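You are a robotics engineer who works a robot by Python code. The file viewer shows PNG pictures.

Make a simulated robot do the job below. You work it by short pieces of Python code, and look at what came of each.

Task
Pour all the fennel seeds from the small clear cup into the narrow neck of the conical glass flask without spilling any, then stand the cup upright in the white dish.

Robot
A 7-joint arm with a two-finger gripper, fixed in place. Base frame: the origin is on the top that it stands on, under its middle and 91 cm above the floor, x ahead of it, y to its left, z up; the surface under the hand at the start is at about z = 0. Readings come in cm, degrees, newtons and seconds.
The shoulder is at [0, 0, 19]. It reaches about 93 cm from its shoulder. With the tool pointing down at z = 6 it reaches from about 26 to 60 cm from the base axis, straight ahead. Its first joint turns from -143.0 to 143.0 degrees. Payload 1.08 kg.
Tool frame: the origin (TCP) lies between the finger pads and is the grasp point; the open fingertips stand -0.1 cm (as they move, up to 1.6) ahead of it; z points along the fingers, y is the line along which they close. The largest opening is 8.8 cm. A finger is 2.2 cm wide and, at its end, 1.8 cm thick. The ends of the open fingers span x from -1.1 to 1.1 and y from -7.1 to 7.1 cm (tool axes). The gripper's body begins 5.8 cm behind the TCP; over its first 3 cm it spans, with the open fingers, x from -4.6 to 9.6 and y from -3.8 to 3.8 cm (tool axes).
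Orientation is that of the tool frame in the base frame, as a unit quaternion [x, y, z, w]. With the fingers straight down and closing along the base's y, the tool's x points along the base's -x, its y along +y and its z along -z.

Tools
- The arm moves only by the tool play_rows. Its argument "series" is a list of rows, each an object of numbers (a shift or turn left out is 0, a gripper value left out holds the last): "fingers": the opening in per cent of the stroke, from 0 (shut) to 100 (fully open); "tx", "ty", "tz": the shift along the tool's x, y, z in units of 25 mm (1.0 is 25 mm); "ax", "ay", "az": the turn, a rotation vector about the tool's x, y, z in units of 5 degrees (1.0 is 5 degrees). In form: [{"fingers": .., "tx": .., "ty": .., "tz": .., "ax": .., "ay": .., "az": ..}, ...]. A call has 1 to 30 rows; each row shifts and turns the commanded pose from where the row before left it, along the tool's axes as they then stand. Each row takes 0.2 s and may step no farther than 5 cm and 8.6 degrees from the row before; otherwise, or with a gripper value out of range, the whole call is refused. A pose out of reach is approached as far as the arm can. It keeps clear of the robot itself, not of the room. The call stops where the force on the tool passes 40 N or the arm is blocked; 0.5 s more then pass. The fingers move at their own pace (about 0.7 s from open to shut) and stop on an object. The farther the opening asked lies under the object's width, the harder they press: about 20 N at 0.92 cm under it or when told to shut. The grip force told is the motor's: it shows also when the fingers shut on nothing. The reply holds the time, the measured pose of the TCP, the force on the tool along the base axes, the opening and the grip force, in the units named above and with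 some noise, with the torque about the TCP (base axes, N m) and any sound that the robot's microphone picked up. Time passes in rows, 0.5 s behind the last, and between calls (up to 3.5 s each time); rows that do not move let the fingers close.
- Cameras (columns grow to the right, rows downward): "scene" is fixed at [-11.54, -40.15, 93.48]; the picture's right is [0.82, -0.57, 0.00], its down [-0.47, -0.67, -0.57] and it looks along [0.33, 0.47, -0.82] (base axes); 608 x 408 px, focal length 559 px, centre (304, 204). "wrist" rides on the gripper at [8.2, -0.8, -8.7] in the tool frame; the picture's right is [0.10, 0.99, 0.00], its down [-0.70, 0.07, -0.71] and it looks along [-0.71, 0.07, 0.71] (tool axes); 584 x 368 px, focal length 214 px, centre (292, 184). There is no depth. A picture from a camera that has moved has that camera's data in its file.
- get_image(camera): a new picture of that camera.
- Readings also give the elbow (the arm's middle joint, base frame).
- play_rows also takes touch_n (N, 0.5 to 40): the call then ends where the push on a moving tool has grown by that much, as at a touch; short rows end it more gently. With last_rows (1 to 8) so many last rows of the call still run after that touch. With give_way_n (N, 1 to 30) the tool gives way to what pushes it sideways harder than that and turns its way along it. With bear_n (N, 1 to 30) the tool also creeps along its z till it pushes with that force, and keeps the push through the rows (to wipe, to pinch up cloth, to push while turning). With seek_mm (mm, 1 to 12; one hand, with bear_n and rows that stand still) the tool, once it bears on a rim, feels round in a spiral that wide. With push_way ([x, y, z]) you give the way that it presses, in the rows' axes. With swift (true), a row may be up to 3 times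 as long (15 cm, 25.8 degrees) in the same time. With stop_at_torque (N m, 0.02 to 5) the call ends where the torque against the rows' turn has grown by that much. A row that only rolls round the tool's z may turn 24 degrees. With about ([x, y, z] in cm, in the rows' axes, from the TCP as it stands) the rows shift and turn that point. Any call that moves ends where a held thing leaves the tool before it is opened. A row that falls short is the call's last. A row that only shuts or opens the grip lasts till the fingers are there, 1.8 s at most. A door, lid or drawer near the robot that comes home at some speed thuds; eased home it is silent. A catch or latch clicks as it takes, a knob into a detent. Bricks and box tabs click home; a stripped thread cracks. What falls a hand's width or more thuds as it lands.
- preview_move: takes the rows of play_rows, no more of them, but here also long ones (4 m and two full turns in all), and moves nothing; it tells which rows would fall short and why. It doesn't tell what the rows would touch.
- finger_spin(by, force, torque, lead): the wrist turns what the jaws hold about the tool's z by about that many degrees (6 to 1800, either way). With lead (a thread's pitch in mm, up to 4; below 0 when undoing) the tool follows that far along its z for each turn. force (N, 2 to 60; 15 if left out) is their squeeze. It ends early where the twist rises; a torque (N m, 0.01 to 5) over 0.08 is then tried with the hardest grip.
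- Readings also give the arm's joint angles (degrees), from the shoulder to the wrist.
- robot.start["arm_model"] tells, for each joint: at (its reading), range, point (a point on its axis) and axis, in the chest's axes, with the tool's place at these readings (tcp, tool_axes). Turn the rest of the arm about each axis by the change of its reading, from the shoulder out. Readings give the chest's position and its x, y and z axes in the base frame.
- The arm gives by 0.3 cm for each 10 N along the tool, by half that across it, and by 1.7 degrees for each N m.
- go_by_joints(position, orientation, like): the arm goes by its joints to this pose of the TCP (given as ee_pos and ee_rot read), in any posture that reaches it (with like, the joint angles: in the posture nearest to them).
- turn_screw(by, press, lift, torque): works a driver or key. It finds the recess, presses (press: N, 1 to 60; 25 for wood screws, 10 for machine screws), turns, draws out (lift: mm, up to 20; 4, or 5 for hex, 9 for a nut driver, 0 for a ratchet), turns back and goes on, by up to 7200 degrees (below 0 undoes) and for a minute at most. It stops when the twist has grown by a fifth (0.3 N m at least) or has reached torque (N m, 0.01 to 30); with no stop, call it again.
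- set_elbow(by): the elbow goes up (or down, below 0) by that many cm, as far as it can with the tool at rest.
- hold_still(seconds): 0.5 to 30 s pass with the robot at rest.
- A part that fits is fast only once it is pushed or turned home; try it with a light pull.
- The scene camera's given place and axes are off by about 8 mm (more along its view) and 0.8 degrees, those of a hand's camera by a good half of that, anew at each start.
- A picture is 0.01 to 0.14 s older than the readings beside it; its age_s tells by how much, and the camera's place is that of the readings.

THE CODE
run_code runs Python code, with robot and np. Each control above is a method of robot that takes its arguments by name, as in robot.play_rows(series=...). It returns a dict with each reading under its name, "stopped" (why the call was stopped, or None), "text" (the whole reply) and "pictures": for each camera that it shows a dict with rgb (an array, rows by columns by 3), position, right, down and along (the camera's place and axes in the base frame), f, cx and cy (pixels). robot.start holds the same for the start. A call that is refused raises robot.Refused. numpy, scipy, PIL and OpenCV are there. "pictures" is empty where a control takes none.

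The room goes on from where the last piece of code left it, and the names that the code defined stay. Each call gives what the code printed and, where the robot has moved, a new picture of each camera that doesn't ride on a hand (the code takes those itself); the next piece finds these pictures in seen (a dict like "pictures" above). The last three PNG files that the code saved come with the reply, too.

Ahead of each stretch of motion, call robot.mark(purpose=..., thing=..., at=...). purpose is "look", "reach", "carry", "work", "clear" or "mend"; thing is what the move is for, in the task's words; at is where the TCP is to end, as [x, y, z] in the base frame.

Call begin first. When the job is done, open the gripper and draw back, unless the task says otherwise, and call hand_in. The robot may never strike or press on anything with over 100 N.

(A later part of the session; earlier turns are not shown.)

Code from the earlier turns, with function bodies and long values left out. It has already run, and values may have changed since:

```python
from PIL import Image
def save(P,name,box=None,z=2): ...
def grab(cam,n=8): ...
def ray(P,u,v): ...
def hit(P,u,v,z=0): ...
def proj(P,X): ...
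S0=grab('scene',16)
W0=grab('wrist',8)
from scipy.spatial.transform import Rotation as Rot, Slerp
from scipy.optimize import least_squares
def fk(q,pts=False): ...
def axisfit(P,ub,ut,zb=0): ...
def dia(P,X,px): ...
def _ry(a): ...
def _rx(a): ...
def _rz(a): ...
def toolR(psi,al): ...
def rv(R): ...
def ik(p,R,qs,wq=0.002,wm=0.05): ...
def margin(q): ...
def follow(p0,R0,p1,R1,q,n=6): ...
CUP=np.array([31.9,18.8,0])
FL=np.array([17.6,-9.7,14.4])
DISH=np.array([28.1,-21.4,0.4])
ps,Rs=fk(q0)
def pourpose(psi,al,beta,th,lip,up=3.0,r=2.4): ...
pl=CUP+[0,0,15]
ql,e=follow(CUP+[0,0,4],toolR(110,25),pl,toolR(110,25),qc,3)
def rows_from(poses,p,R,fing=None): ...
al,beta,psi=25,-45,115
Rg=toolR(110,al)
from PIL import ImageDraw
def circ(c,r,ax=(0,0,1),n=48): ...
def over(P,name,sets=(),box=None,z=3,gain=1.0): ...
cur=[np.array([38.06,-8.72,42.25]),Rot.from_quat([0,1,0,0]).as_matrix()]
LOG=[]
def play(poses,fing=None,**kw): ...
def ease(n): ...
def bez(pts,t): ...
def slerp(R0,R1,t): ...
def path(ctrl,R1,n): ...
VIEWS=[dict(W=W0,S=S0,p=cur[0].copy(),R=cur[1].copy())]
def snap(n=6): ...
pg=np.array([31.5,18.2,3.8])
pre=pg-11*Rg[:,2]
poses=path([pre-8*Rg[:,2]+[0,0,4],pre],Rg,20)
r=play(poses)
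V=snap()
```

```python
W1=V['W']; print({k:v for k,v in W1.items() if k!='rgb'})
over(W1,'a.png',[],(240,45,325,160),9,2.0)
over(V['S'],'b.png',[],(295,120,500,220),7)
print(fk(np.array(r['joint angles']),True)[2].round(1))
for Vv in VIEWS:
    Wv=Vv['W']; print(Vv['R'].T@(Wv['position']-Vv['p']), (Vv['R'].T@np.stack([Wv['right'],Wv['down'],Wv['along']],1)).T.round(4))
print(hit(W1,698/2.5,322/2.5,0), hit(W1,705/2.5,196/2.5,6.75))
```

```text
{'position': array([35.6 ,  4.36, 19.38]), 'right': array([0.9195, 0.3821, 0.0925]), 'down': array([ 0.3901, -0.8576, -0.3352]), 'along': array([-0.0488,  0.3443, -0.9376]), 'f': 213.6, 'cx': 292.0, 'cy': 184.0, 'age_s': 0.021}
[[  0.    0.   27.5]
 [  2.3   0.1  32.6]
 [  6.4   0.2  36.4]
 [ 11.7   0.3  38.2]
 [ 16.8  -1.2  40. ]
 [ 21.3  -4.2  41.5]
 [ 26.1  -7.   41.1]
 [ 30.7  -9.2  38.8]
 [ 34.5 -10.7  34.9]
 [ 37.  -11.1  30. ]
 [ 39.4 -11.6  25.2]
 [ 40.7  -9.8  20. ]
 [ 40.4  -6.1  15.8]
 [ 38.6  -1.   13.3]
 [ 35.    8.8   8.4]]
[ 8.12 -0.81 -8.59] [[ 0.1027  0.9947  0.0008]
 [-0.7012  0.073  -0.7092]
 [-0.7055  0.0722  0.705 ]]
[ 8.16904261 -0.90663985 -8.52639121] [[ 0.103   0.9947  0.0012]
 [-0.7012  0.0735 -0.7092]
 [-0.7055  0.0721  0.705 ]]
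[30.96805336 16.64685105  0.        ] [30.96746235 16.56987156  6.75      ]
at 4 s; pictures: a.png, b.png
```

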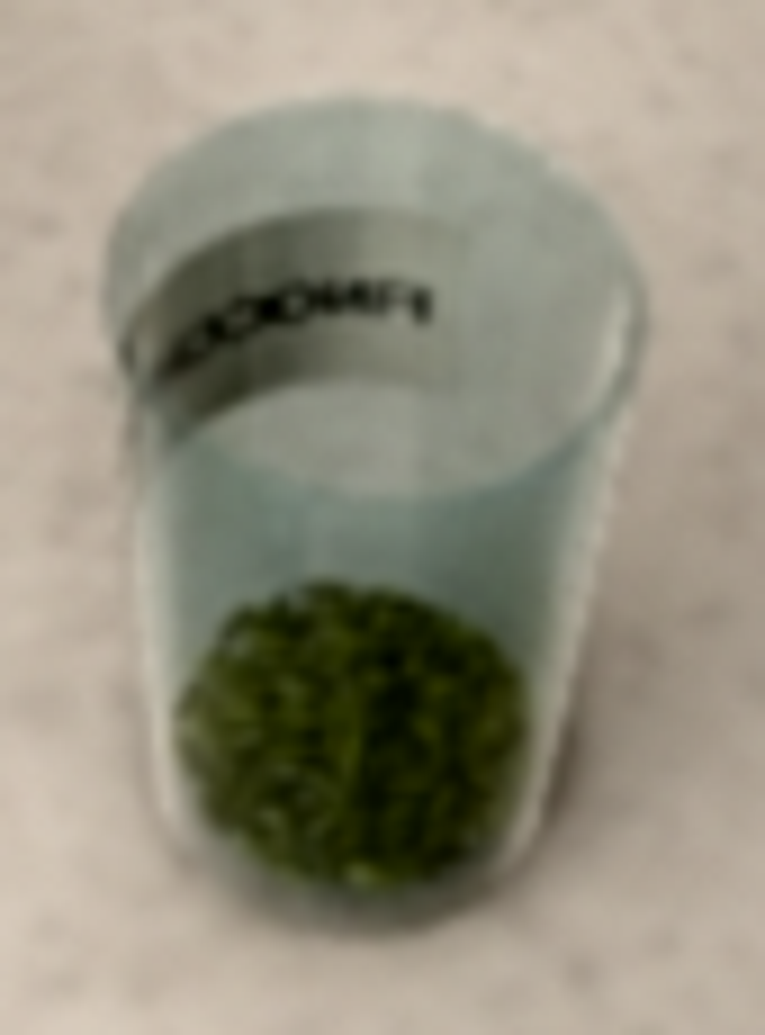

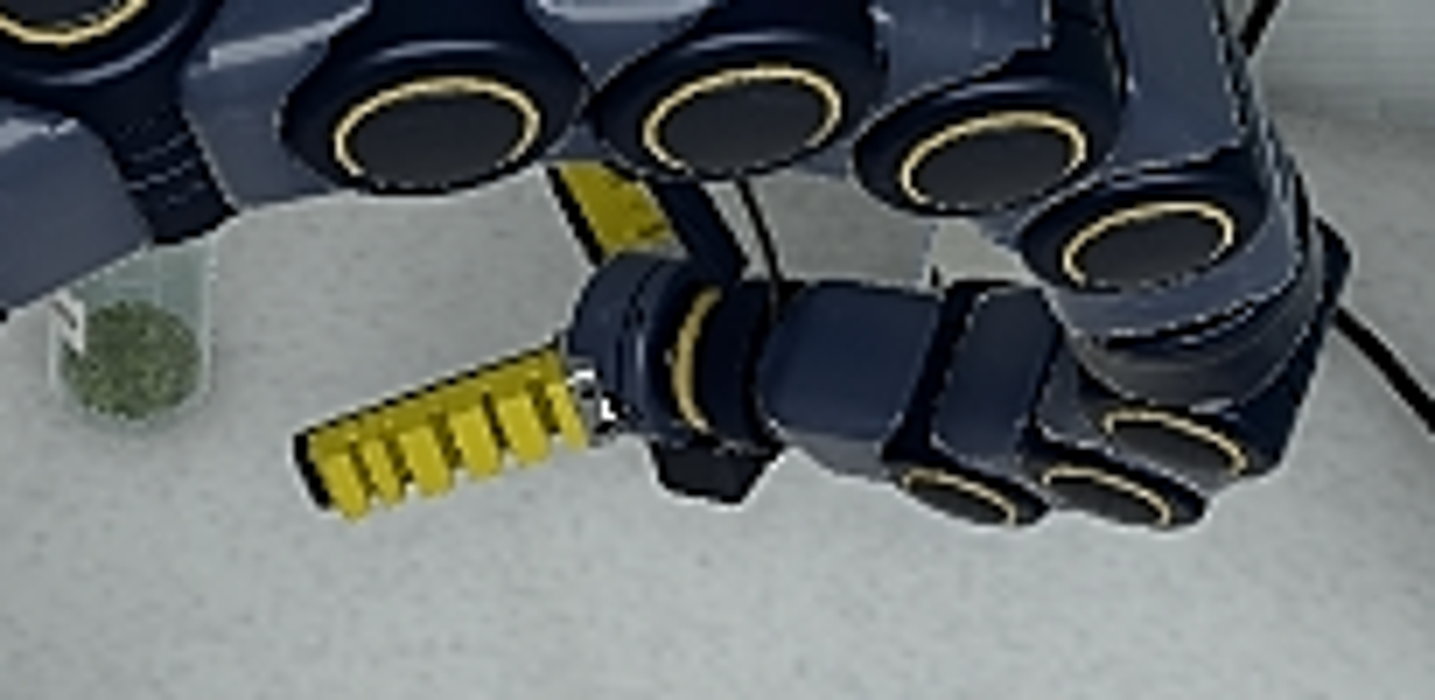

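```python
def T(Vv,X): return Vv['p']+np.asarray(X,float)@Vv['R'].T
tip=[[x,y,-0.1] for x in(-1.1,1.1) for y in(-7.1,-5.4,5.4,7.1)]; axis=[[0,0,z] for z in np.arange(-17,0.1,1)]
C1=np.array([30.97,16.6,0])
over(W1,'a.png',[T(V,tip),T(V,axis[8:]),T(V,[[x,0,-5.8] for x in np.arange(0,4,.5)])],(135,145,450,368),5,1.3)
over(V['S'],'b1.png',[T(V,tip),T(V,axis),circ(C1,2.4)],(295,130,435,210),7)
over(S0,'b2.png',[T(VIEWS[0],tip),T(VIEWS[0],axis)],(420,0,560,130),7)
a,b=Image.open('b1.png'),Image.open('b2.png'); im=Image.new('RGB',(a.width,a.height+b.height)); im.paste(a,(0,0)); im.paste(b,(0,a.height)); im.save('b.png')
over(W0,'c.png',[circ(C1,2.4),circ(C1+[0,0,6.75],2.4)],(405,0,495,40),12)
Image.open('a.png').save('a.png')
```

```text
at 4 s; pictures: b.png, c.png, a.png
```

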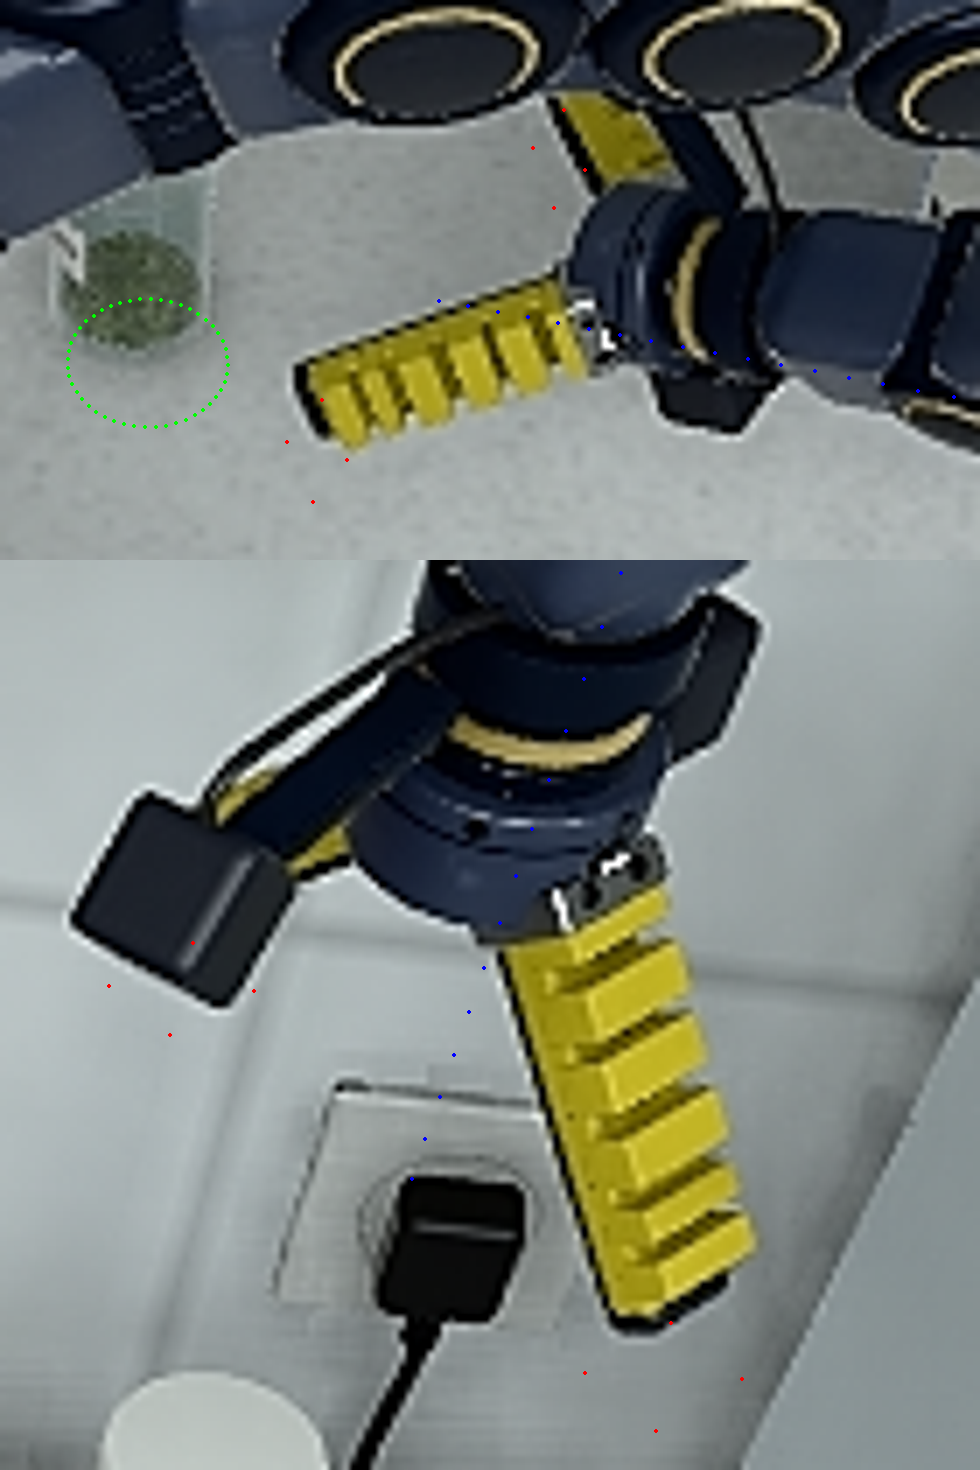

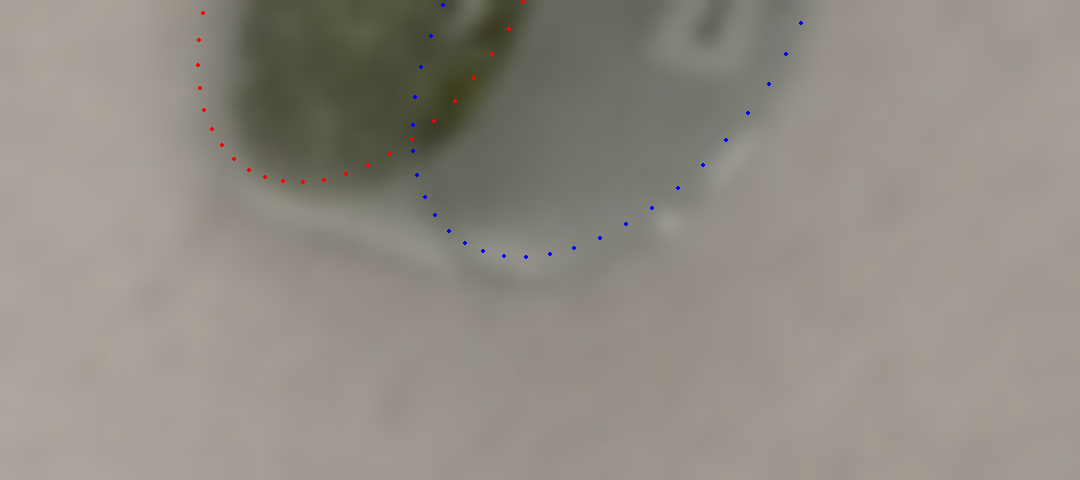

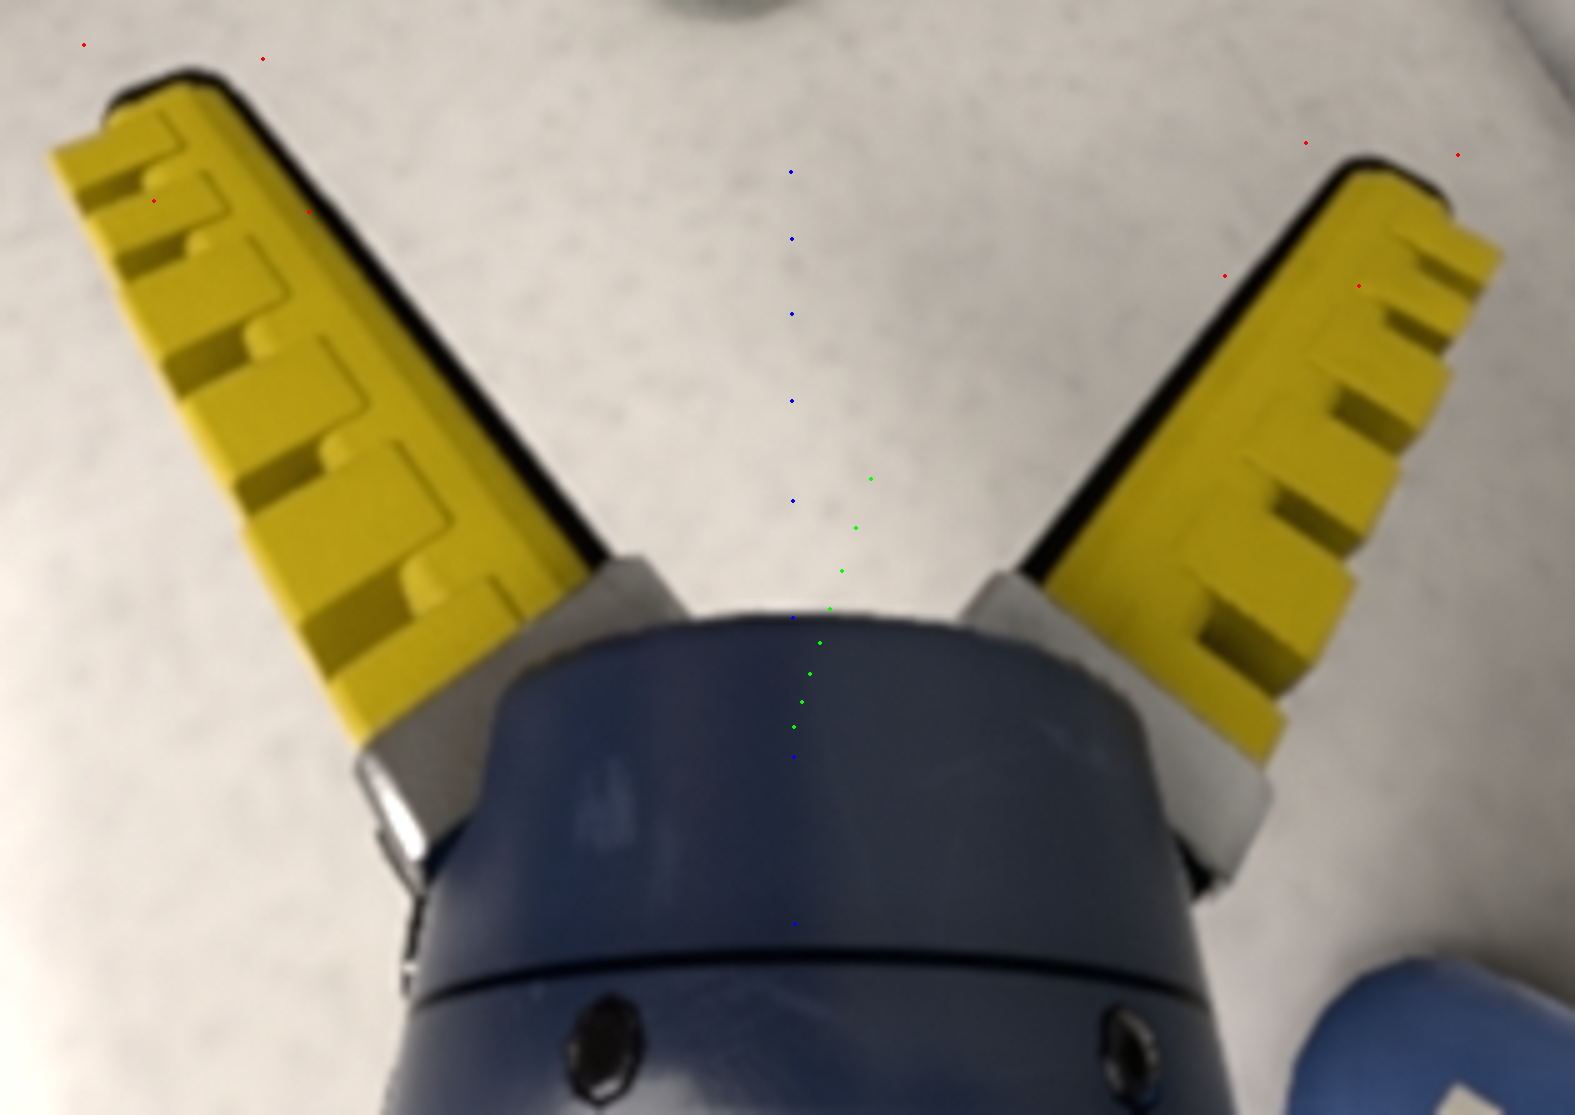

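```python
Rtc0=np.array([[0.1029,0.9947,0.001],[-0.7012,0.0732,-0.7092],[-0.7055,0.0722,0.705]]).T
u_,_,v_=np.linalg.svd(Rtc0); Rtc0=u_@v_; ttc0=np.array([8.16,-0.82,-8.65])
def camT(dx=np.zeros(6)):
    R=Rot.from_rotvec(np.radians(dx[3:6])).as_matrix()@Rtc0
    return dict(position=ttc0+dx[:3],right=R[:,0],down=R[:,1],along=R[:,2],f=213.6,cx=292.,cy=184.)
pairs=np.array([[(48,152),(1505,254)],[(362,746),(1266,768)],[(640,557),(1002,571)],[(610,560),(1022,570)],[(302,632),(1312,663)],[(604,1050),(1130,1055)]])/5+[135,145]
xs=[1.1,1.1,1.2,1.1,1.1,3.0]
def symres(dx,show=False):
    C=camT(dx); out=[]
    for (a,b),x in zip(pairs,xs):
        X=[]
        for uv in (a,b):
            o,d=ray(C,*uv); X.append(o+d*(x-o[0])/d[0])
        if show: print(X[0].round(2),X[1].round(2))
        out+=[(X[0][1]+X[1][1])/0.04,(X[0][2]-X[1][2])/0.04]
    return np.array(out)
symres(np.zeros(6),True)
rr=least_squares(lambda d:np.r_[symres(d),d[:3]/0.3,d[3:]/0.35],np.zeros(6)); print(rr.x.round(2),rr.fun.round(1)); DX=rr.x; symres(DX,True)
def camW(Vv,dx=None):
    C=camT(DX if dx is None else dx); R=Vv['R']
    return dict(C,position=Vv['p']+R@C['position'],right=R@C['right'],down=R@C['down'],along=R@C['along'],rgb=Vv['W']['rgb'])
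def cdist(P,uv,c,r,ax=(0,0,1)):
    pts=proj(P,circ(c,r,ax,180)); uv=np.atleast_2d(uv)
    i=np.argmin(((uv[:,None]-pts[None])**2).sum(-1),1); t=pts[(i+1)%180]-pts[i-1]; t/=np.linalg.norm(t,axis=1)[:,None]
    d=uv-pts[i]; return d[:,0]*t[:,1]-d[:,1]*t[:,0]
rim=np.array([(103,280),(130,200),(200,137),(280,105),(360,95),(450,110),(540,160),(620,240),(650,320),(620,405),(520,478),(410,497),(300,482),(200,437)])/9+[240,45]
bot=np.array([(175,860),(230,905),(300,930),(360,936),(430,925),(500,885),(540,830)])/9+[240,45]
Cw=camW(V)
rr=least_squares(lambda x:np.r_[cdist(Cw,rim,[x[0],x[1],x[2]],x[3]),cdist(Cw,bot,[x[0],x[1],0],x[4])],[31,16.6,6.8,2.4,2.4]); print(rr.x.round(2),rr.fun.round(1))
rr=least_squares(lambda x:np.r_[cdist(Cw,rim,[x[0],x[1],x[2]],x[3]),cdist(Cw,bot,[x[0],x[1],0],x[3])],[31,16.6,6.8,2.4]); print(rr.x.round(2),rr.fun.round(1))
print([robot.get_image(camera='wrist')['pictures']['wrist']['position'] for i in range(4)])
```

```text
[ 1.1  -6.64 -1.74] [ 1.1   6.99 -1.68]
[ 1.1  -2.63 -6.49] [ 1.1   3.   -6.43]
[ 1.2  -1.1  -5.27] [ 1.2   1.42 -5.25]
[ 1.1  -1.3  -5.26] [ 1.1   1.6  -5.18]
[ 1.1  -3.18 -5.83] [ 1.1   3.55 -5.75]
[ 3.   -0.97 -8.1 ] [ 3.    1.07 -8.09]
[ 0.31 -0.13  0.   -0.01 -0.09  0.4 ] [-0.8  1.   1.7 -1.2  1.  -0.4  0.2 -1.6  1.5 -1.6 -3.6 -0.2  1.  -0.4  0.  -0.  -0.3  1.1]
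[ 1.1  -7.11 -1.41] [ 1.1   7.08 -1.45]
[ 1.1 -2.9 -6.4] [ 1.1   2.96 -6.36]
[ 1.2  -1.29 -5.13] [ 1.2   1.33 -5.12]
[ 1.1  -1.51 -5.12] [ 1.1   1.52 -5.05]
[ 1.1  -3.48 -5.72] [ 1.1   3.54 -5.65]
[ 3.   -1.15 -8.07] [ 3.    1.01 -8.07]
[30.79 16.77  6.93  2.26  2.46] [-0.8 -0.4  0.2  0.3  0.2  0.3  1.   0.1 -1.3 -1.  -0.   0.7  1.   0.5 -0.8 -0.4  0.1  0.2  0.2  0.3  0.4]
[30.9  16.51  7.2   2.22] [-0.8 -0.4  0.2  0.4  0.2  0.4  1.1  0.3 -1.1 -0.8  0.1  0.9  1.1  0.6 -1.6 -0.5  0.4  0.6  0.4 -0.2 -1. ]
[array([35.6 ,  4.36, 19.38]), array([35.6 ,  4.36, 19.38]), array([35.6 ,  4.36, 19.38]), array([35.6 ,  4.36, 19.38])]
at 4 s; pictures: none, as the robot has not moved
```

```python
CUP=np.array([30.85,16.7,0]); pg=CUP+[0,0,4.0]+0.2*Rg[:,2]
poses=path([pg-4*Rg[:,2],pg],Rg,9)
print(robot.preview_move(series=rows_from(poses,*cur))['text'])
robot.mark(purpose="reach",thing="small clear cup",at=[float(x) for x in pg])
r=play(poses,[100,100,100,97,94,90,86,82,78])
V=snap(); over(camW(V),'w.png',[circ(CUP,2.3),circ(CUP+[0,0,7],2.3),V['p']],z=2.5)
```

```text
every row is in reach
t: 6.5 | ee_pos: [30.83, 16.93, 3.7] | ee_rot: [0.483, 0.691, 0.307, -0.442] | contact_force: [0.6, -0.4, 0.3] | wrist_torque: [0.02, -0.01, 0.02] | width: 6.93 | gripper_force: 2.9 | joint angles: [-12.9, 25.2, 19.5, 22.9, 37.9, 22.1, 14.4]  | stopped None | err [ 0.04  0.06 -0.22] [0.04 0.18 0.19] []
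at 7 s; pictures: scene, w.png
```

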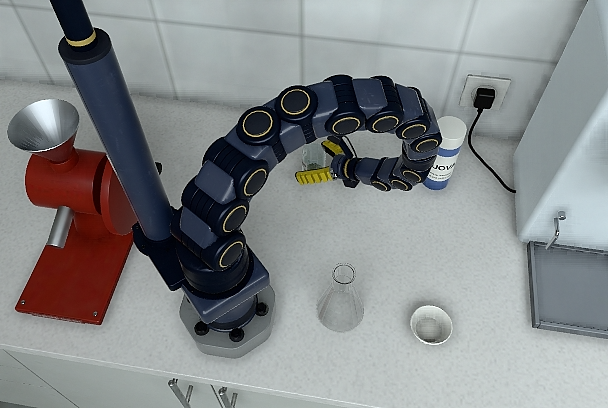

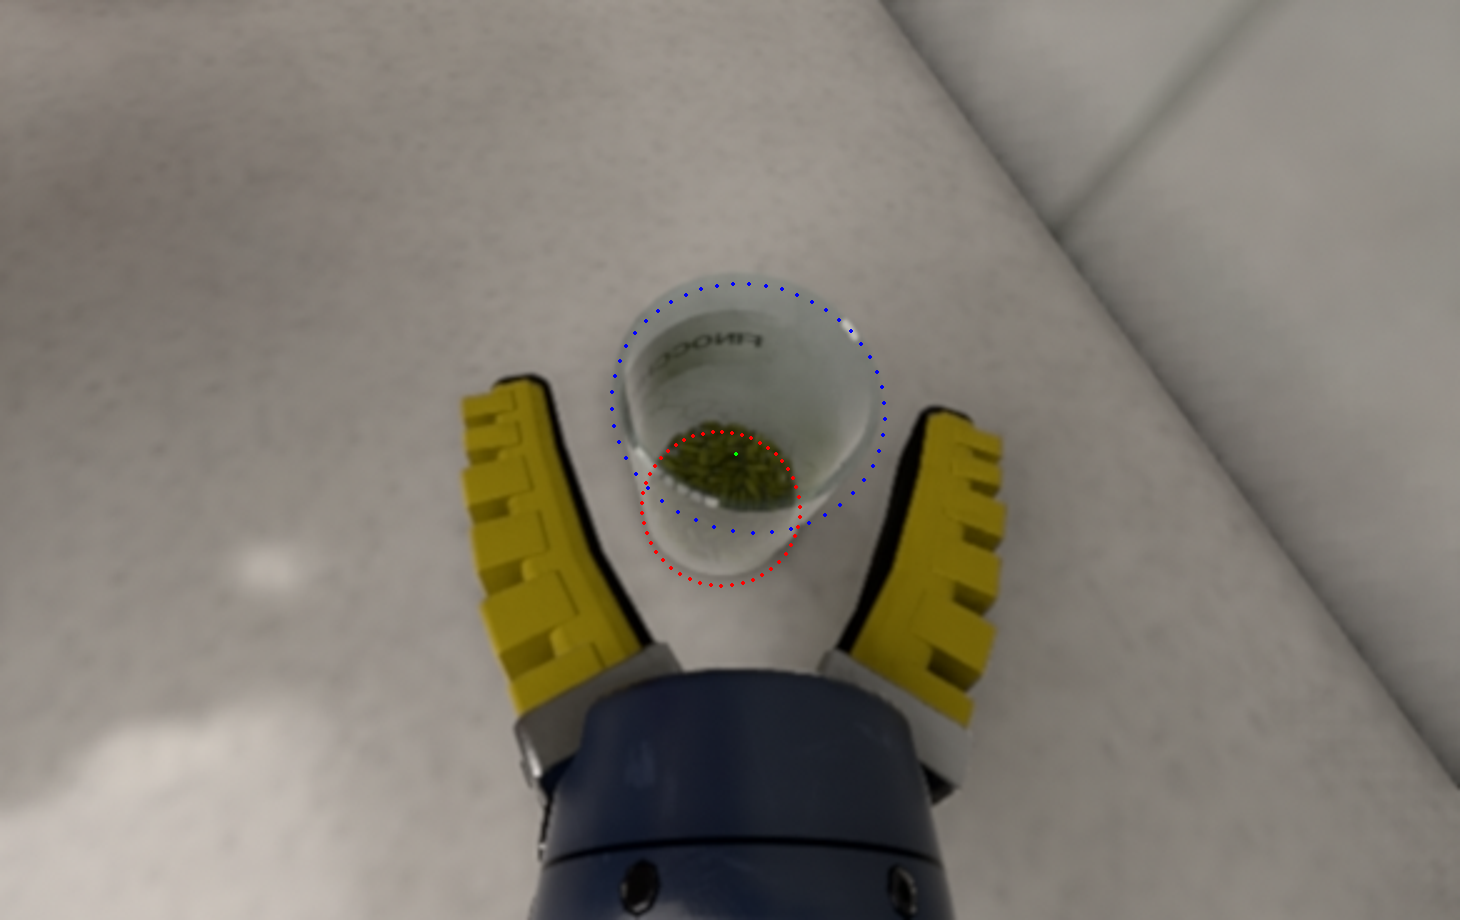

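```python
over(camW(V),'a.png',[],(225,95,375,245),7,2)
```

```text
at 7 s; pictures: a.png
```

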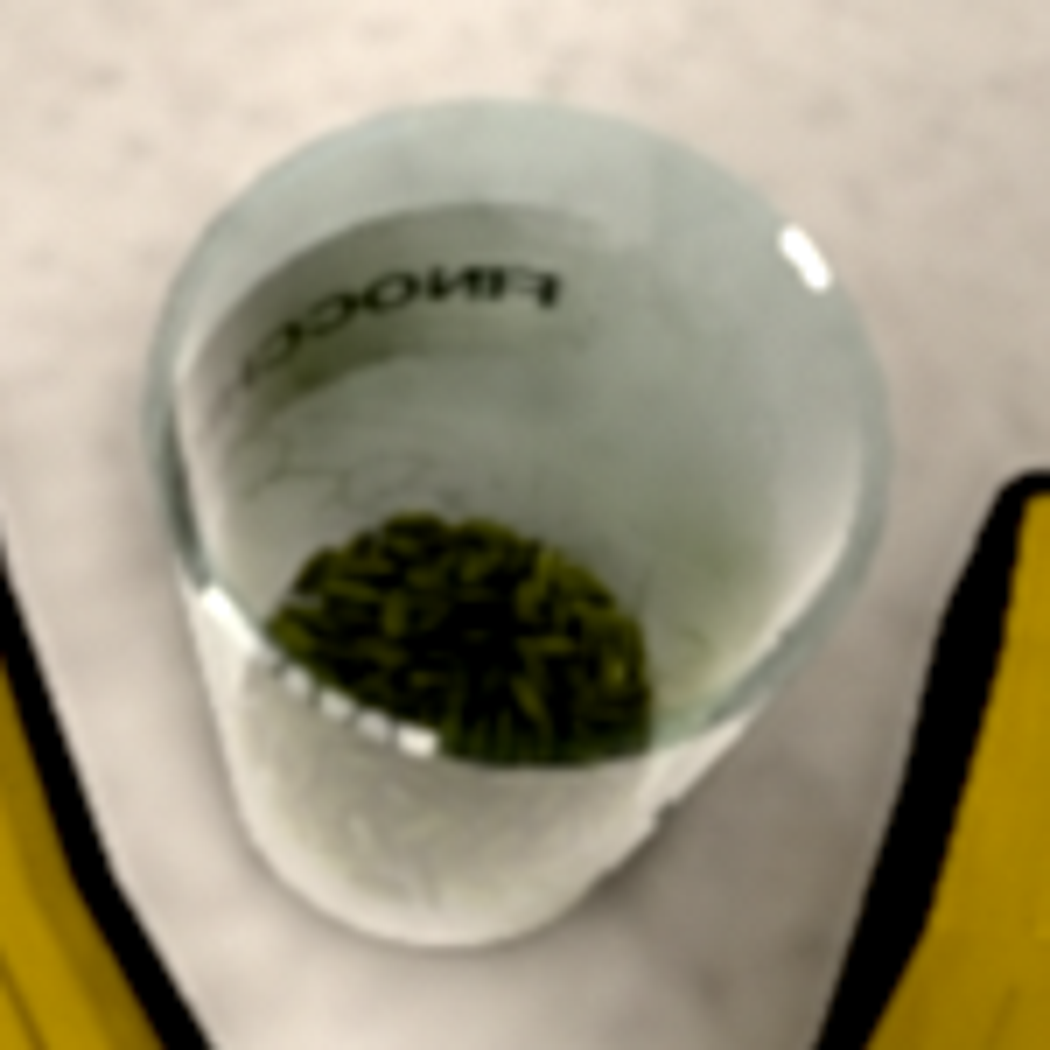

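```python
rim2=np.array([(141,420),(160,315),(220,215),(300,148),(400,107),(490,97),(600,112),(700,158),(800,235),(865,340),(890,450),(875,560),(820,655),(750,712),(650,757),(545,768),(440,757),(330,718),(215,625),(160,520)])/7+[225,95]
bot2=np.array([(255,845),(300,895),(370,935),(450,948),(520,935),(580,895)])/7+[225,95]
C1w,C2w=camW(VIEWS[1]),camW(VIEWS[2])
rr=least_squares(lambda x:np.r_[cdist(C1w,rim,x[:3],x[3]),cdist(C2w,rim2,x[:3],x[3])],[31,16.6,6.8,2.4]); print(rr.x.round(2),rr.fun.round(1))
rr=least_squares(lambda x:np.r_[cdist(C2w,rim2,x[:3],x[3]),cdist(C2w,bot2,[x[0],x[1],0.1],x[3])],[31,16.6,6.8,2.4]); print(rr.x.round(2),rr.fun.round(1))
print(V['W']['position'],V['R'].T@(V['W']['position']-V['p']),V['Rc'].T@(V['W']['position']-V['pc']),V['pc'])
for Vv in VIEWS[1:]:
    Wv=Vv['W']; print(Vv['Rc'].T@(Wv['position']-Vv['pc']), (Vv['Rc'].T@np.stack([Wv['right'],Wv['down'],Wv['along']],1)).T.round(4))
print(fk(np.array(LOG[-1]['joint angles']))[0])
```

```text
[30.68 17.16  6.58  2.38] [-0.6  0.   0.8  1.   1.   1.2  2.   1.2 -0.2 -0.1  0.5  1.   1.1  0.6 -0.3 -0.2 -0.3 -0.6 -0.7 -0.6 -0.3  0.4 -0.   0.  -0.4 -0.9 -1.  -0.4 -0.2  0.6  0.6
  0.1 -0.4 -0. ]
[30.74 16.82  7.22  2.21] [-0.1  0.   0.  -0.2 -0.4 -0.2  0.   0.8  0.4  0.4 -0.1 -0.6 -0.8 -0.3 -0.1  0.7  0.7  0.1 -0.4  0.1 -0.2  0.   0.1 -0.  -0.1  0.4]
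[31.64 12.6  14.87] [ 8.30146225 -0.76451902 -8.6414776 ] [ 8.10913774 -0.65992542 -8.5305092 ] [30.7880049  16.87033015  3.91547635]
[ 8.03134843 -0.88081904 -8.64213838] [[ 0.1027  0.9947  0.0013]
 [-0.7008  0.0733 -0.7096]
 [-0.706   0.0719  0.7046]]
[ 8.10913774 -0.65992542 -8.5305092 ] [[ 0.1034  0.9946  0.0041]
 [-0.7047  0.0761 -0.7055]
 [-0.702   0.07    0.7087]]
[30.89212404 16.88111368  3.75668449]
at 7 s; pictures: none, as the robot has not moved
```

```python
print(robot.start['pictures']['wrist']['position'], LOG[-1]['pictures'].keys(), [LOG[-1]['pictures'][k]['position'] for k in LOG[-1]['pictures']])
pg=np.array([30.64,17.1,3.92])
robot.mark(purpose="reach",thing="small clear cup",at=[float(x) for x in pg])
poses=path([pg],Rg,3); poses+= [poses[-1]]*2
r=play(poses,[68,60,54,48,42])
V=snap(); over(camW(V),'w.png',[circ([30.72,16.95,0],2.3),circ([30.72,16.95,6.9],2.3),V['p']],(150,70,450,330),4,1.5)
```

```text
[29.94 -9.53 50.84] dict_keys([]) []
t: 8.5 | ee_pos: [30.72, 17.13, 3.85] | ee_rot: [0.482, 0.691, 0.307, -0.442] | contact_force: [-0.4, 0.3, -0.3] | mean force: [0.19, -0.07, 0.15] | wrist_torque: [0.03, -0.02, -0.01] | width: 4.65 | gripper_force: 18.9 | joint angles: [-13.1, 25.1, 19.6, 23.1, 38.0, 22.0, 14.3]  | stopped None | err [ 0.08  0.03 -0.07] [0.09 0.15 0.27] []
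at 9 s; pictures: scene, w.png
```

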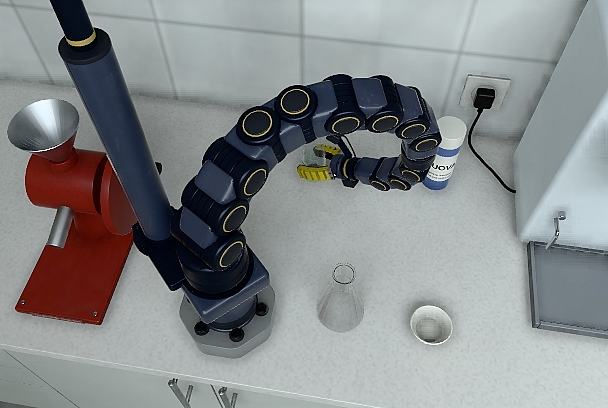

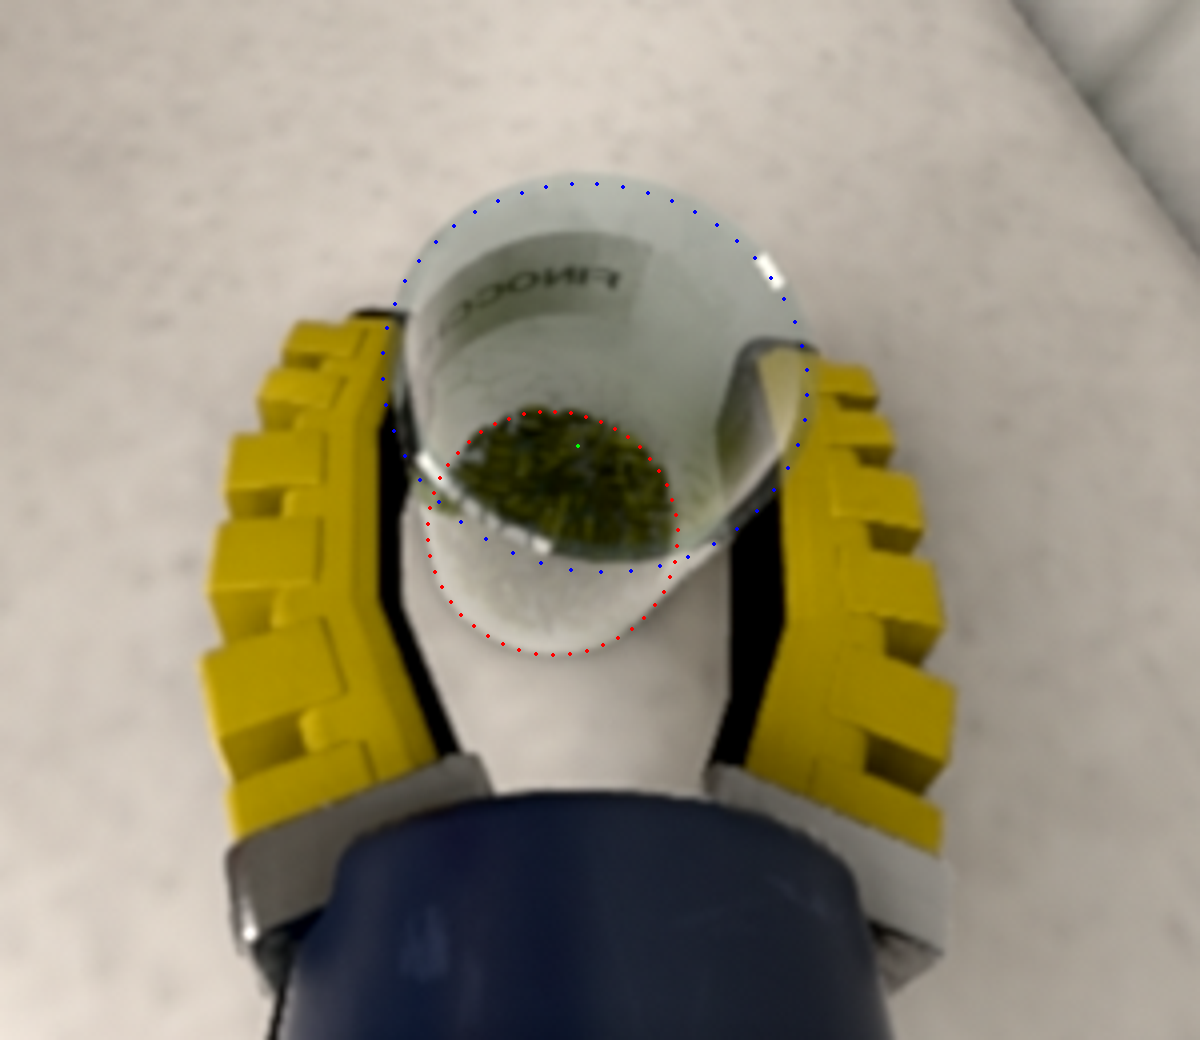

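```python
RS0=np.stack([S0['right'],S0['down'],S0['along']],1)
def camS(ds,img=None):
    R=RS0@Rot.from_rotvec(np.radians(ds[3:6])).as_matrix()
    return dict(position=S0['position']+RS0@ds[:3],right=R[:,0],down=R[:,1],along=R[:,2],f=S0['f'],cx=304.,cy=204.,rgb=img)
obs=[([30.72,17.05,6.8],(290+432/18,135+312/18)),([30.72,17.05,0],(290+425/18,135+683/18)),
(T(VIEWS[0],[1.1,-7.1,-1.43]),(420+668/7,(1310-560)/7)),(T(VIEWS[0],[-1.1,-7.1,-1.43]),(420+757/7,(1246-560)/7)),
(T(VIEWS[1],[-1.1,-7.1,-1.43]),(295+353/7,130+451/7))]
Cw0=camW(VIEWS[0])
ties=[((840/2.5,333/2.5),(1126/2.5,319/2.5)),((425/2.5,106/2.5),(1333/2.5,818/2.5)),((683/2.5,333/2.5),(1288/2.5,479/2.5))][:2]
def res(x):
    C=camS(x[:6]); out=[proj(C,X)-uv for X,uv in obs]
    for i,(a,b) in enumerate(ties):
        X=x[6+3*i:9+3*i]; out+=[proj(Cw0,X)-a,proj(C,X)-b]
    return np.r_[np.concatenate(out),x[:3]/[.8,.8,1.2],x[3:6]/.6,(x[11]-1.3)/.6]
rr=least_squares(res,np.r_[np.zeros(6),50,1,16,42,-33,1]); print(rr.x.round(2),rr.fun.round(1)); DS=rr.x[:6]
CS=camS(DS,S0['rgb'])
print('flask',axisfit(CS,(305+424/12,255+663/12),np.array((305+468/12,255+223/12)),0.5))
print('dish',axisfit(CS,(400+402/14,295+490/14),np.array((400+441/14,295+424/14)),0.4))
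over(CS,'a.png',[circ([0,0,0],8.5),circ([0,0,3],6),[[0,0,z] for z in range(0,30,2)]],(160,230,300,370),7)
```

```text
[ -0.04   0.81  -0.43  -0.41   0.07   0.08  49.2    0.2   17.7   42.21 -32.97   0.86] [-0.2 -0.  -0.3  0.1  0.  -0.7 -0.3  1.  -0.8  0.2  1.  -0.9  1.4 -0.1 -0.1 -0.3  0.2 -0.4 -0.   1.  -0.4 -0.7  0.1  0.1 -0.7]
flask (array([ 16.57028419, -11.12447275,   0.5       ]), array([14.54604424]), array([1.10812674, 0.14555382]))
dish (array([ 27.03285303, -22.87631448,   0.4       ]), array([2.61746785]), array([-0.43225555, -0.20917778]))
at 9 s; pictures: a.png
```

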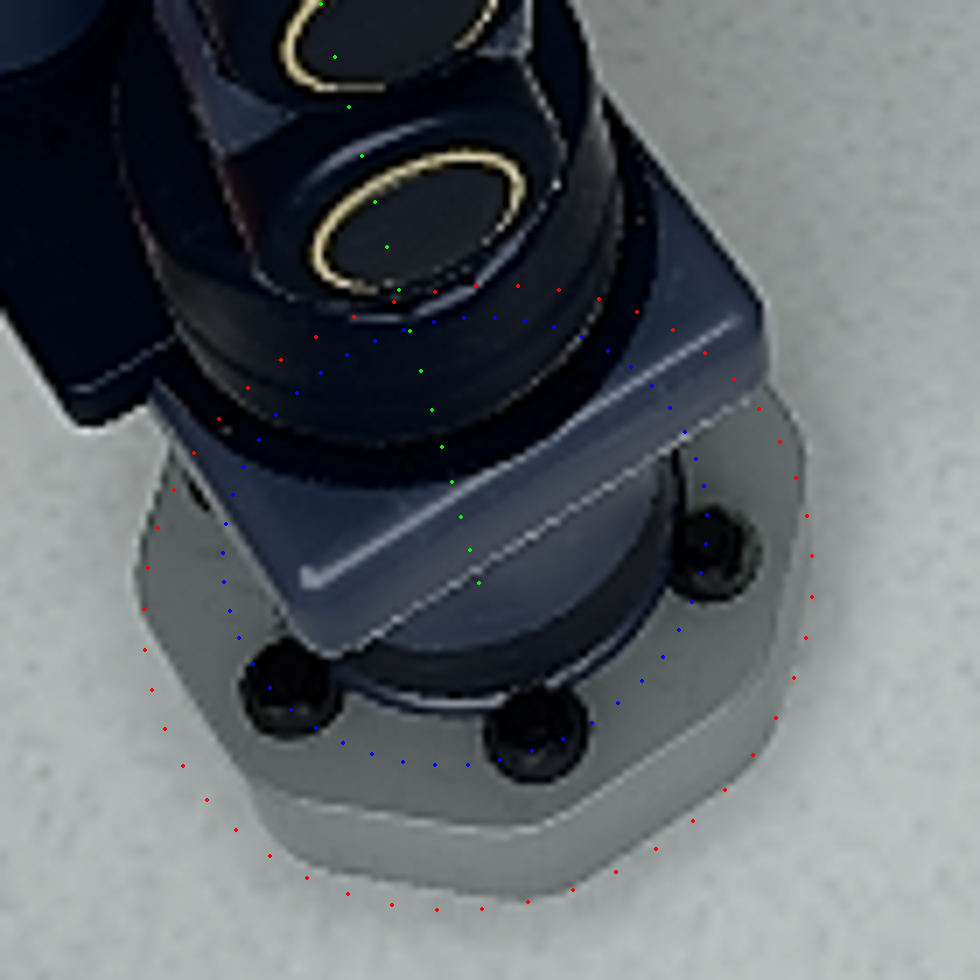

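```python
from scipy.ndimage import map_coordinates, gaussian_filter
V3=VIEWS[3]
def unwrap(P,c,r,ax,n=120,w=8,step=0.25):
    pts=proj(P,circ(c,r,ax,n)); t=np.roll(pts,-1,0)-np.roll(pts,1,0); t/=np.linalg.norm(t,axis=1)[:,None]
    nr=np.stack([t[:,1],-t[:,0]],1); nr*=np.sign(((pts-pts.mean(0))*nr).sum(1))[:,None]
    s=np.arange(-w,w+1e-6,step); Q=pts[:,None]+nr[:,None]*s[None,:,None]
    I=np.stack([map_coordinates(P['rgb'][...,k],[Q[...,1]-.5,Q[...,0]-.5],order=3) for k in range(3)],-1)
    return I,Q,s
AT=V3['R'].T@np.array([0,0,1.]); CT=V3['R'].T@(np.array([30.68,17.08,6.9])-V3['p']); RC=2.35
Pc=dict(camT(DX),rgb=V3['W']['rgb'])
for it in range(2):
    I,Q,s=unwrap(Pc,CT,2.33,AT,w=4)
    g=np.gradient(gaussian_filter(I[...,0],(1,1)),axis=1); j=g.argmax(1); E=Q[np.arange(len(j)),j]
    rr=least_squares(lambda x:cdist(Pc,E,x,RC,AT),CT,loss='cauchy',f_scale=.4); CT=rr.x; print(CT,np.median(abs(rr.fun)),T(V3,CT))
ERIM=E[abs(rr.fun)<0.8]; print(len(ERIM))
over(Pc,'a.png',[circ(CT,RC,AT),circ(CT-6.75*AT,RC,AT)],(225,95,375,245),6,2)
def pour(th,lip,psi=115,beta=-45,al=25):
    R0=toolR(psi,al); a=R0@AT; R0=Rot.from_rotvec(np.cross(a,[0,0,1])).as_matrix()@R0
    pd=np.array([np.cos(np.radians(psi+beta)),np.sin(np.radians(psi+beta)),0]); ax=np.cross([0,0,1],pd)
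    lt=CT+RC*(R0.T@pd); R=Rot.from_rotvec(ax*np.radians(th)).as_matrix()@R0
    return np.array(lip)-R@lt,R
def cloud():
    cupc=np.concatenate([circ(CT-h*AT,RC,AT,90) for h in np.arange(0,6.81,0.1)])
    fin=np.array([[x,sy*y,z] for x in(-1.2,0,1.2) for sy in(-1,1) for y in (2.3,3.3,4.3) for z in np.arange(-6,1.7,.5)])
    body=np.concatenate([circ([0,0,z],3.2 if z>-6 else 3.9,(0,0,1),36) for z in np.arange(-5.8,-19,-1)]+[np.array([[-4.6,y,z] for y in(-1.2,1.2) for z in(-8,-11)])])
    cam=np.array([[x,y,z] for x in np.arange(6,11.1,1) for y in np.arange(-2.8,1.3,1) for z in np.arange(-11.5,-6.9,1.5)])
    return dict(cup=cupc,fin=fin,body=body,cam=cam)
def fdist(X,F):
    r=np.hypot(X[:,0]-F[0],X[:,1]-F[1]); z=X[:,2]
    prof=np.array([[4.25,0],[4.25,1.5],[1.7,F[2]-3.5],[1.7,F[2]-.3],[1.88,F[2]-.3],[1.88,F[2]],[1.5,F[2]],[1.5,F[2]-3]]); P=np.stack([r,z],1); d=[]
    for a,b in zip(prof[:-1],prof[1:]):
        t=np.clip((P-a)@(b-a)/((b-a)@(b-a)),0,1); d.append(np.linalg.norm(P-a-t[:,None]*(b-a),axis=1))
    return np.min(d)
def clear(pose,F): return {k:round(float(fdist(pose[0]+X@pose[1].T,F)),2) for k,X in CL.items()}
CL=cloud(); FL=np.array([16.65,-11.2,14.5]); PD=np.array([np.cos(np.radians(70)),np.sin(np.radians(70)),0]); LAT=np.cross([0,0,1],PD)
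p1,R1=pour(55,FL-1.2*PD+[0,0,4.5]); print(p1)
ts=ease(26)
poses=[(bez([cur[0],cur[0]+[0,0,17],[23,-8,26],p1],t),slerp(cur[1],R1,np.clip((t-.25)/.75,0,1)**1.5)) for t in ts]
for P_ in poses[10::2]: print(P_[0].round(1),clear(P_,FL))
print(robot.preview_move(series=rows_from(poses,*cur))['text'])
rest=[(p1,R1)]+[pour(th,FL-.5*PD+[0,0,h]) for th,h in ((75,1.5),(90,.5),(105,0),(120,0),(135,0),(145,0),(100,3),(50,6))]
print(robot.preview_move(series=rows_from(poses[3::4]+rest,*cur))['text'])
for P_ in rest: print(P_[0].round(1),clear(P_,FL))
```

```text
[ 2.71244318 -0.02027863 -1.27236335] 0.420250189576554 [30.71093966 17.11169696  6.84603915]
[ 2.7168074  -0.0145953  -1.27687381] 0.4842884435807886 [30.7170631  17.11155204  6.85188495]
69
[ 14.93632092 -15.89353091  19.1884645 ]
[27.6  8.3 18.3] {'cup': 17.9, 'fin': 14.8, 'body': 14.54, 'cam': 20.59}
[25.8  3.6 20.5] {'cup': 12.77, 'fin': 12.44, 'body': 12.46, 'cam': 19.66}
[23.7 -1.5 21.8] {'cup': 7.97, 'fin': 9.46, 'body': 11.31, 'cam': 18.78}
[21.4 -6.3 22.1] {'cup': 4.99, 'fin': 7.1, 'body': 10.88, 'cam': 17.88}
[ 19.2 -10.3  21.7] {'cup': 2.79, 'fin': 4.96, 'body': 10.88, 'cam': 16.13}
[ 17.3 -13.2  20.8] {'cup': 2.21, 'fin': 3.16, 'body': 10.49, 'cam': 14.12}
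[ 15.8 -15.   19.9] {'cup': 3.09, 'fin': 2.29, 'body': 9.61, 'cam': 12.37}
[ 15.  -15.8  19.3] {'cup': 3.29, 'fin': 1.68, 'body': 8.94, 'cam': 11.3}
every row is in reach
every row is in reach
[ 14.9 -15.9  19.2] {'cup': 3.3, 'fin': 1.62, 'body': 8.84, 'cam': 11.15}
[ 15.3 -15.   17.5] {'cup': 1.09, 'fin': 0.94, 'body': 6.17, 'cam': 7.63}
[ 15.4 -14.5  17.3] {'cup': 0.5, 'fin': 1.05, 'body': 5.14, 'cam': 6.26}
[ 15.7 -13.8  17.5] {'cup': 0.26, 'fin': 1.02, 'body': 4.46, 'cam': 5.58}
[ 16. -13.  18.] {'cup': 0.38, 'fin': 1.26, 'body': 4.17, 'cam': 5.4}
[ 16.3 -12.1  18.3] {'cup': 0.33, 'fin': 1.5, 'body': 3.92, 'cam': 5.35}
[ 16.5 -11.5  18.3] {'cup': 0.28, 'fin': 1.61, 'body': 3.82, 'cam': 4.97}
[ 15.6 -14.1  20.3] {'cup': 3.13, 'fin': 2.39, 'body': 7.14, 'cam': 7.76}
[ 15.2 -15.2  20.4] {'cup': 3.71, 'fin': 2.65, 'body': 9.89, 'cam': 12.79}
at 9 s; pictures: scene, a.png
```

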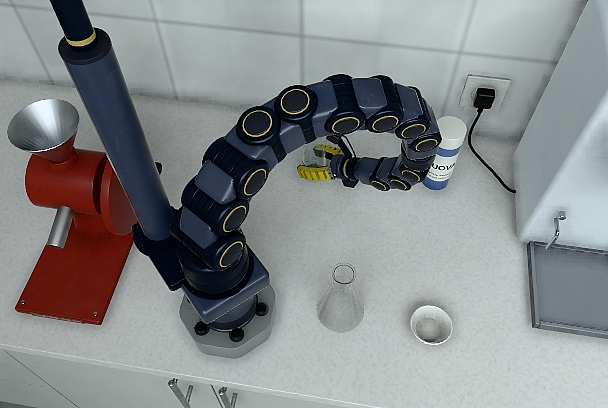

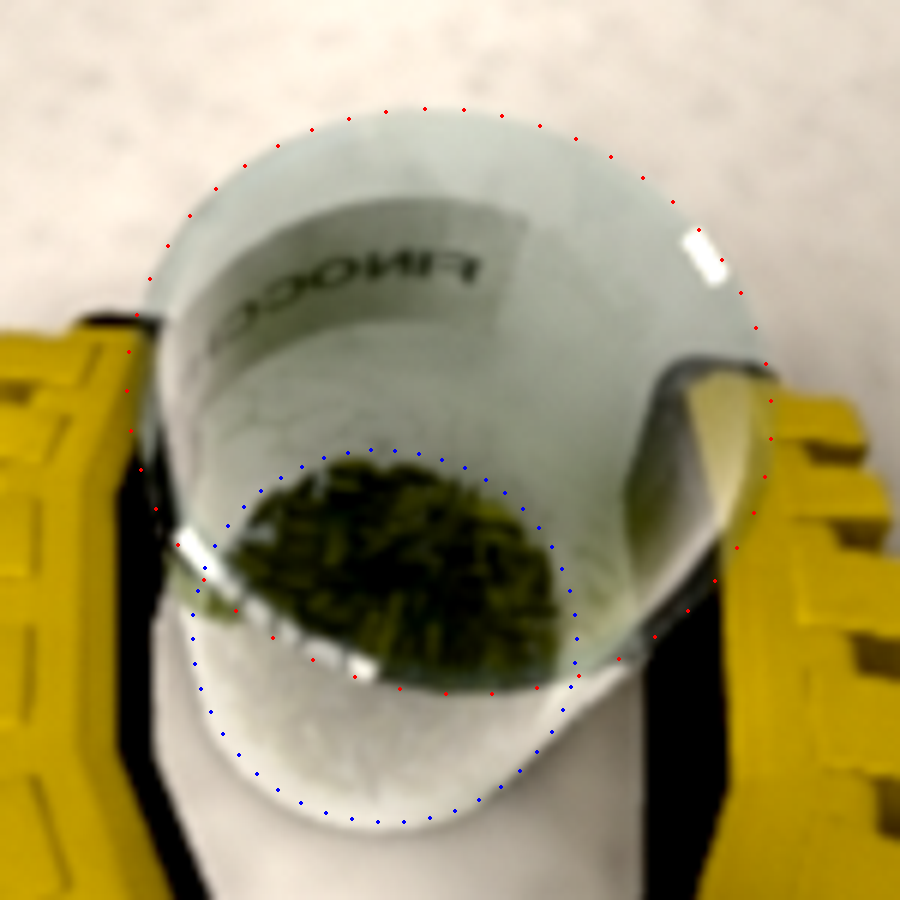

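```python
p1,R1=pour(55,FL-1.2*PD+[0,0,5.7])
poses=[(bez([cur[0],cur[0]+[0,0,17],[23,-8,27],p1],t),slerp(cur[1],R1,np.clip((t-.25)/.75,0,1)**1.5)) for t in ease(28)]
robot.mark(purpose="carry",thing="small clear cup",at=[float(x) for x in p1])
r=play(poses)
V=snap(); over(camW(V),'w.png',[T(V,circ(CT,RC,AT)),circ(FL,1.87),circ([FL[0],FL[1],.5],4.25)],z=2.5)
over(camS(DS,V['S']['rgb']),'s.png',[T(V,circ(CT,RC,AT,16)),circ(FL,1.87,n=16)],(290,220,440,350),7)
```

```text
t: 14.4 | ee_pos: [15.03, -15.92, 20.42] | ee_rot: [0.645, 0.683, -0.122, -0.318] | contact_force: [0.2, 1.0, -1.4] | wrist_torque: [0.02, 0.02, -0.04] | width: 4.65 | gripper_force: 18.7 | joint angles: [42.1, 9.6, -11.3, 28.8, 10.2, 24.8, 42.6]  | stopped None | err [ 0.09 -0.03  0.03] [ 0.08 -0.17 -0.13] []
at 15 s; pictures: scene, w.png, s.png
```

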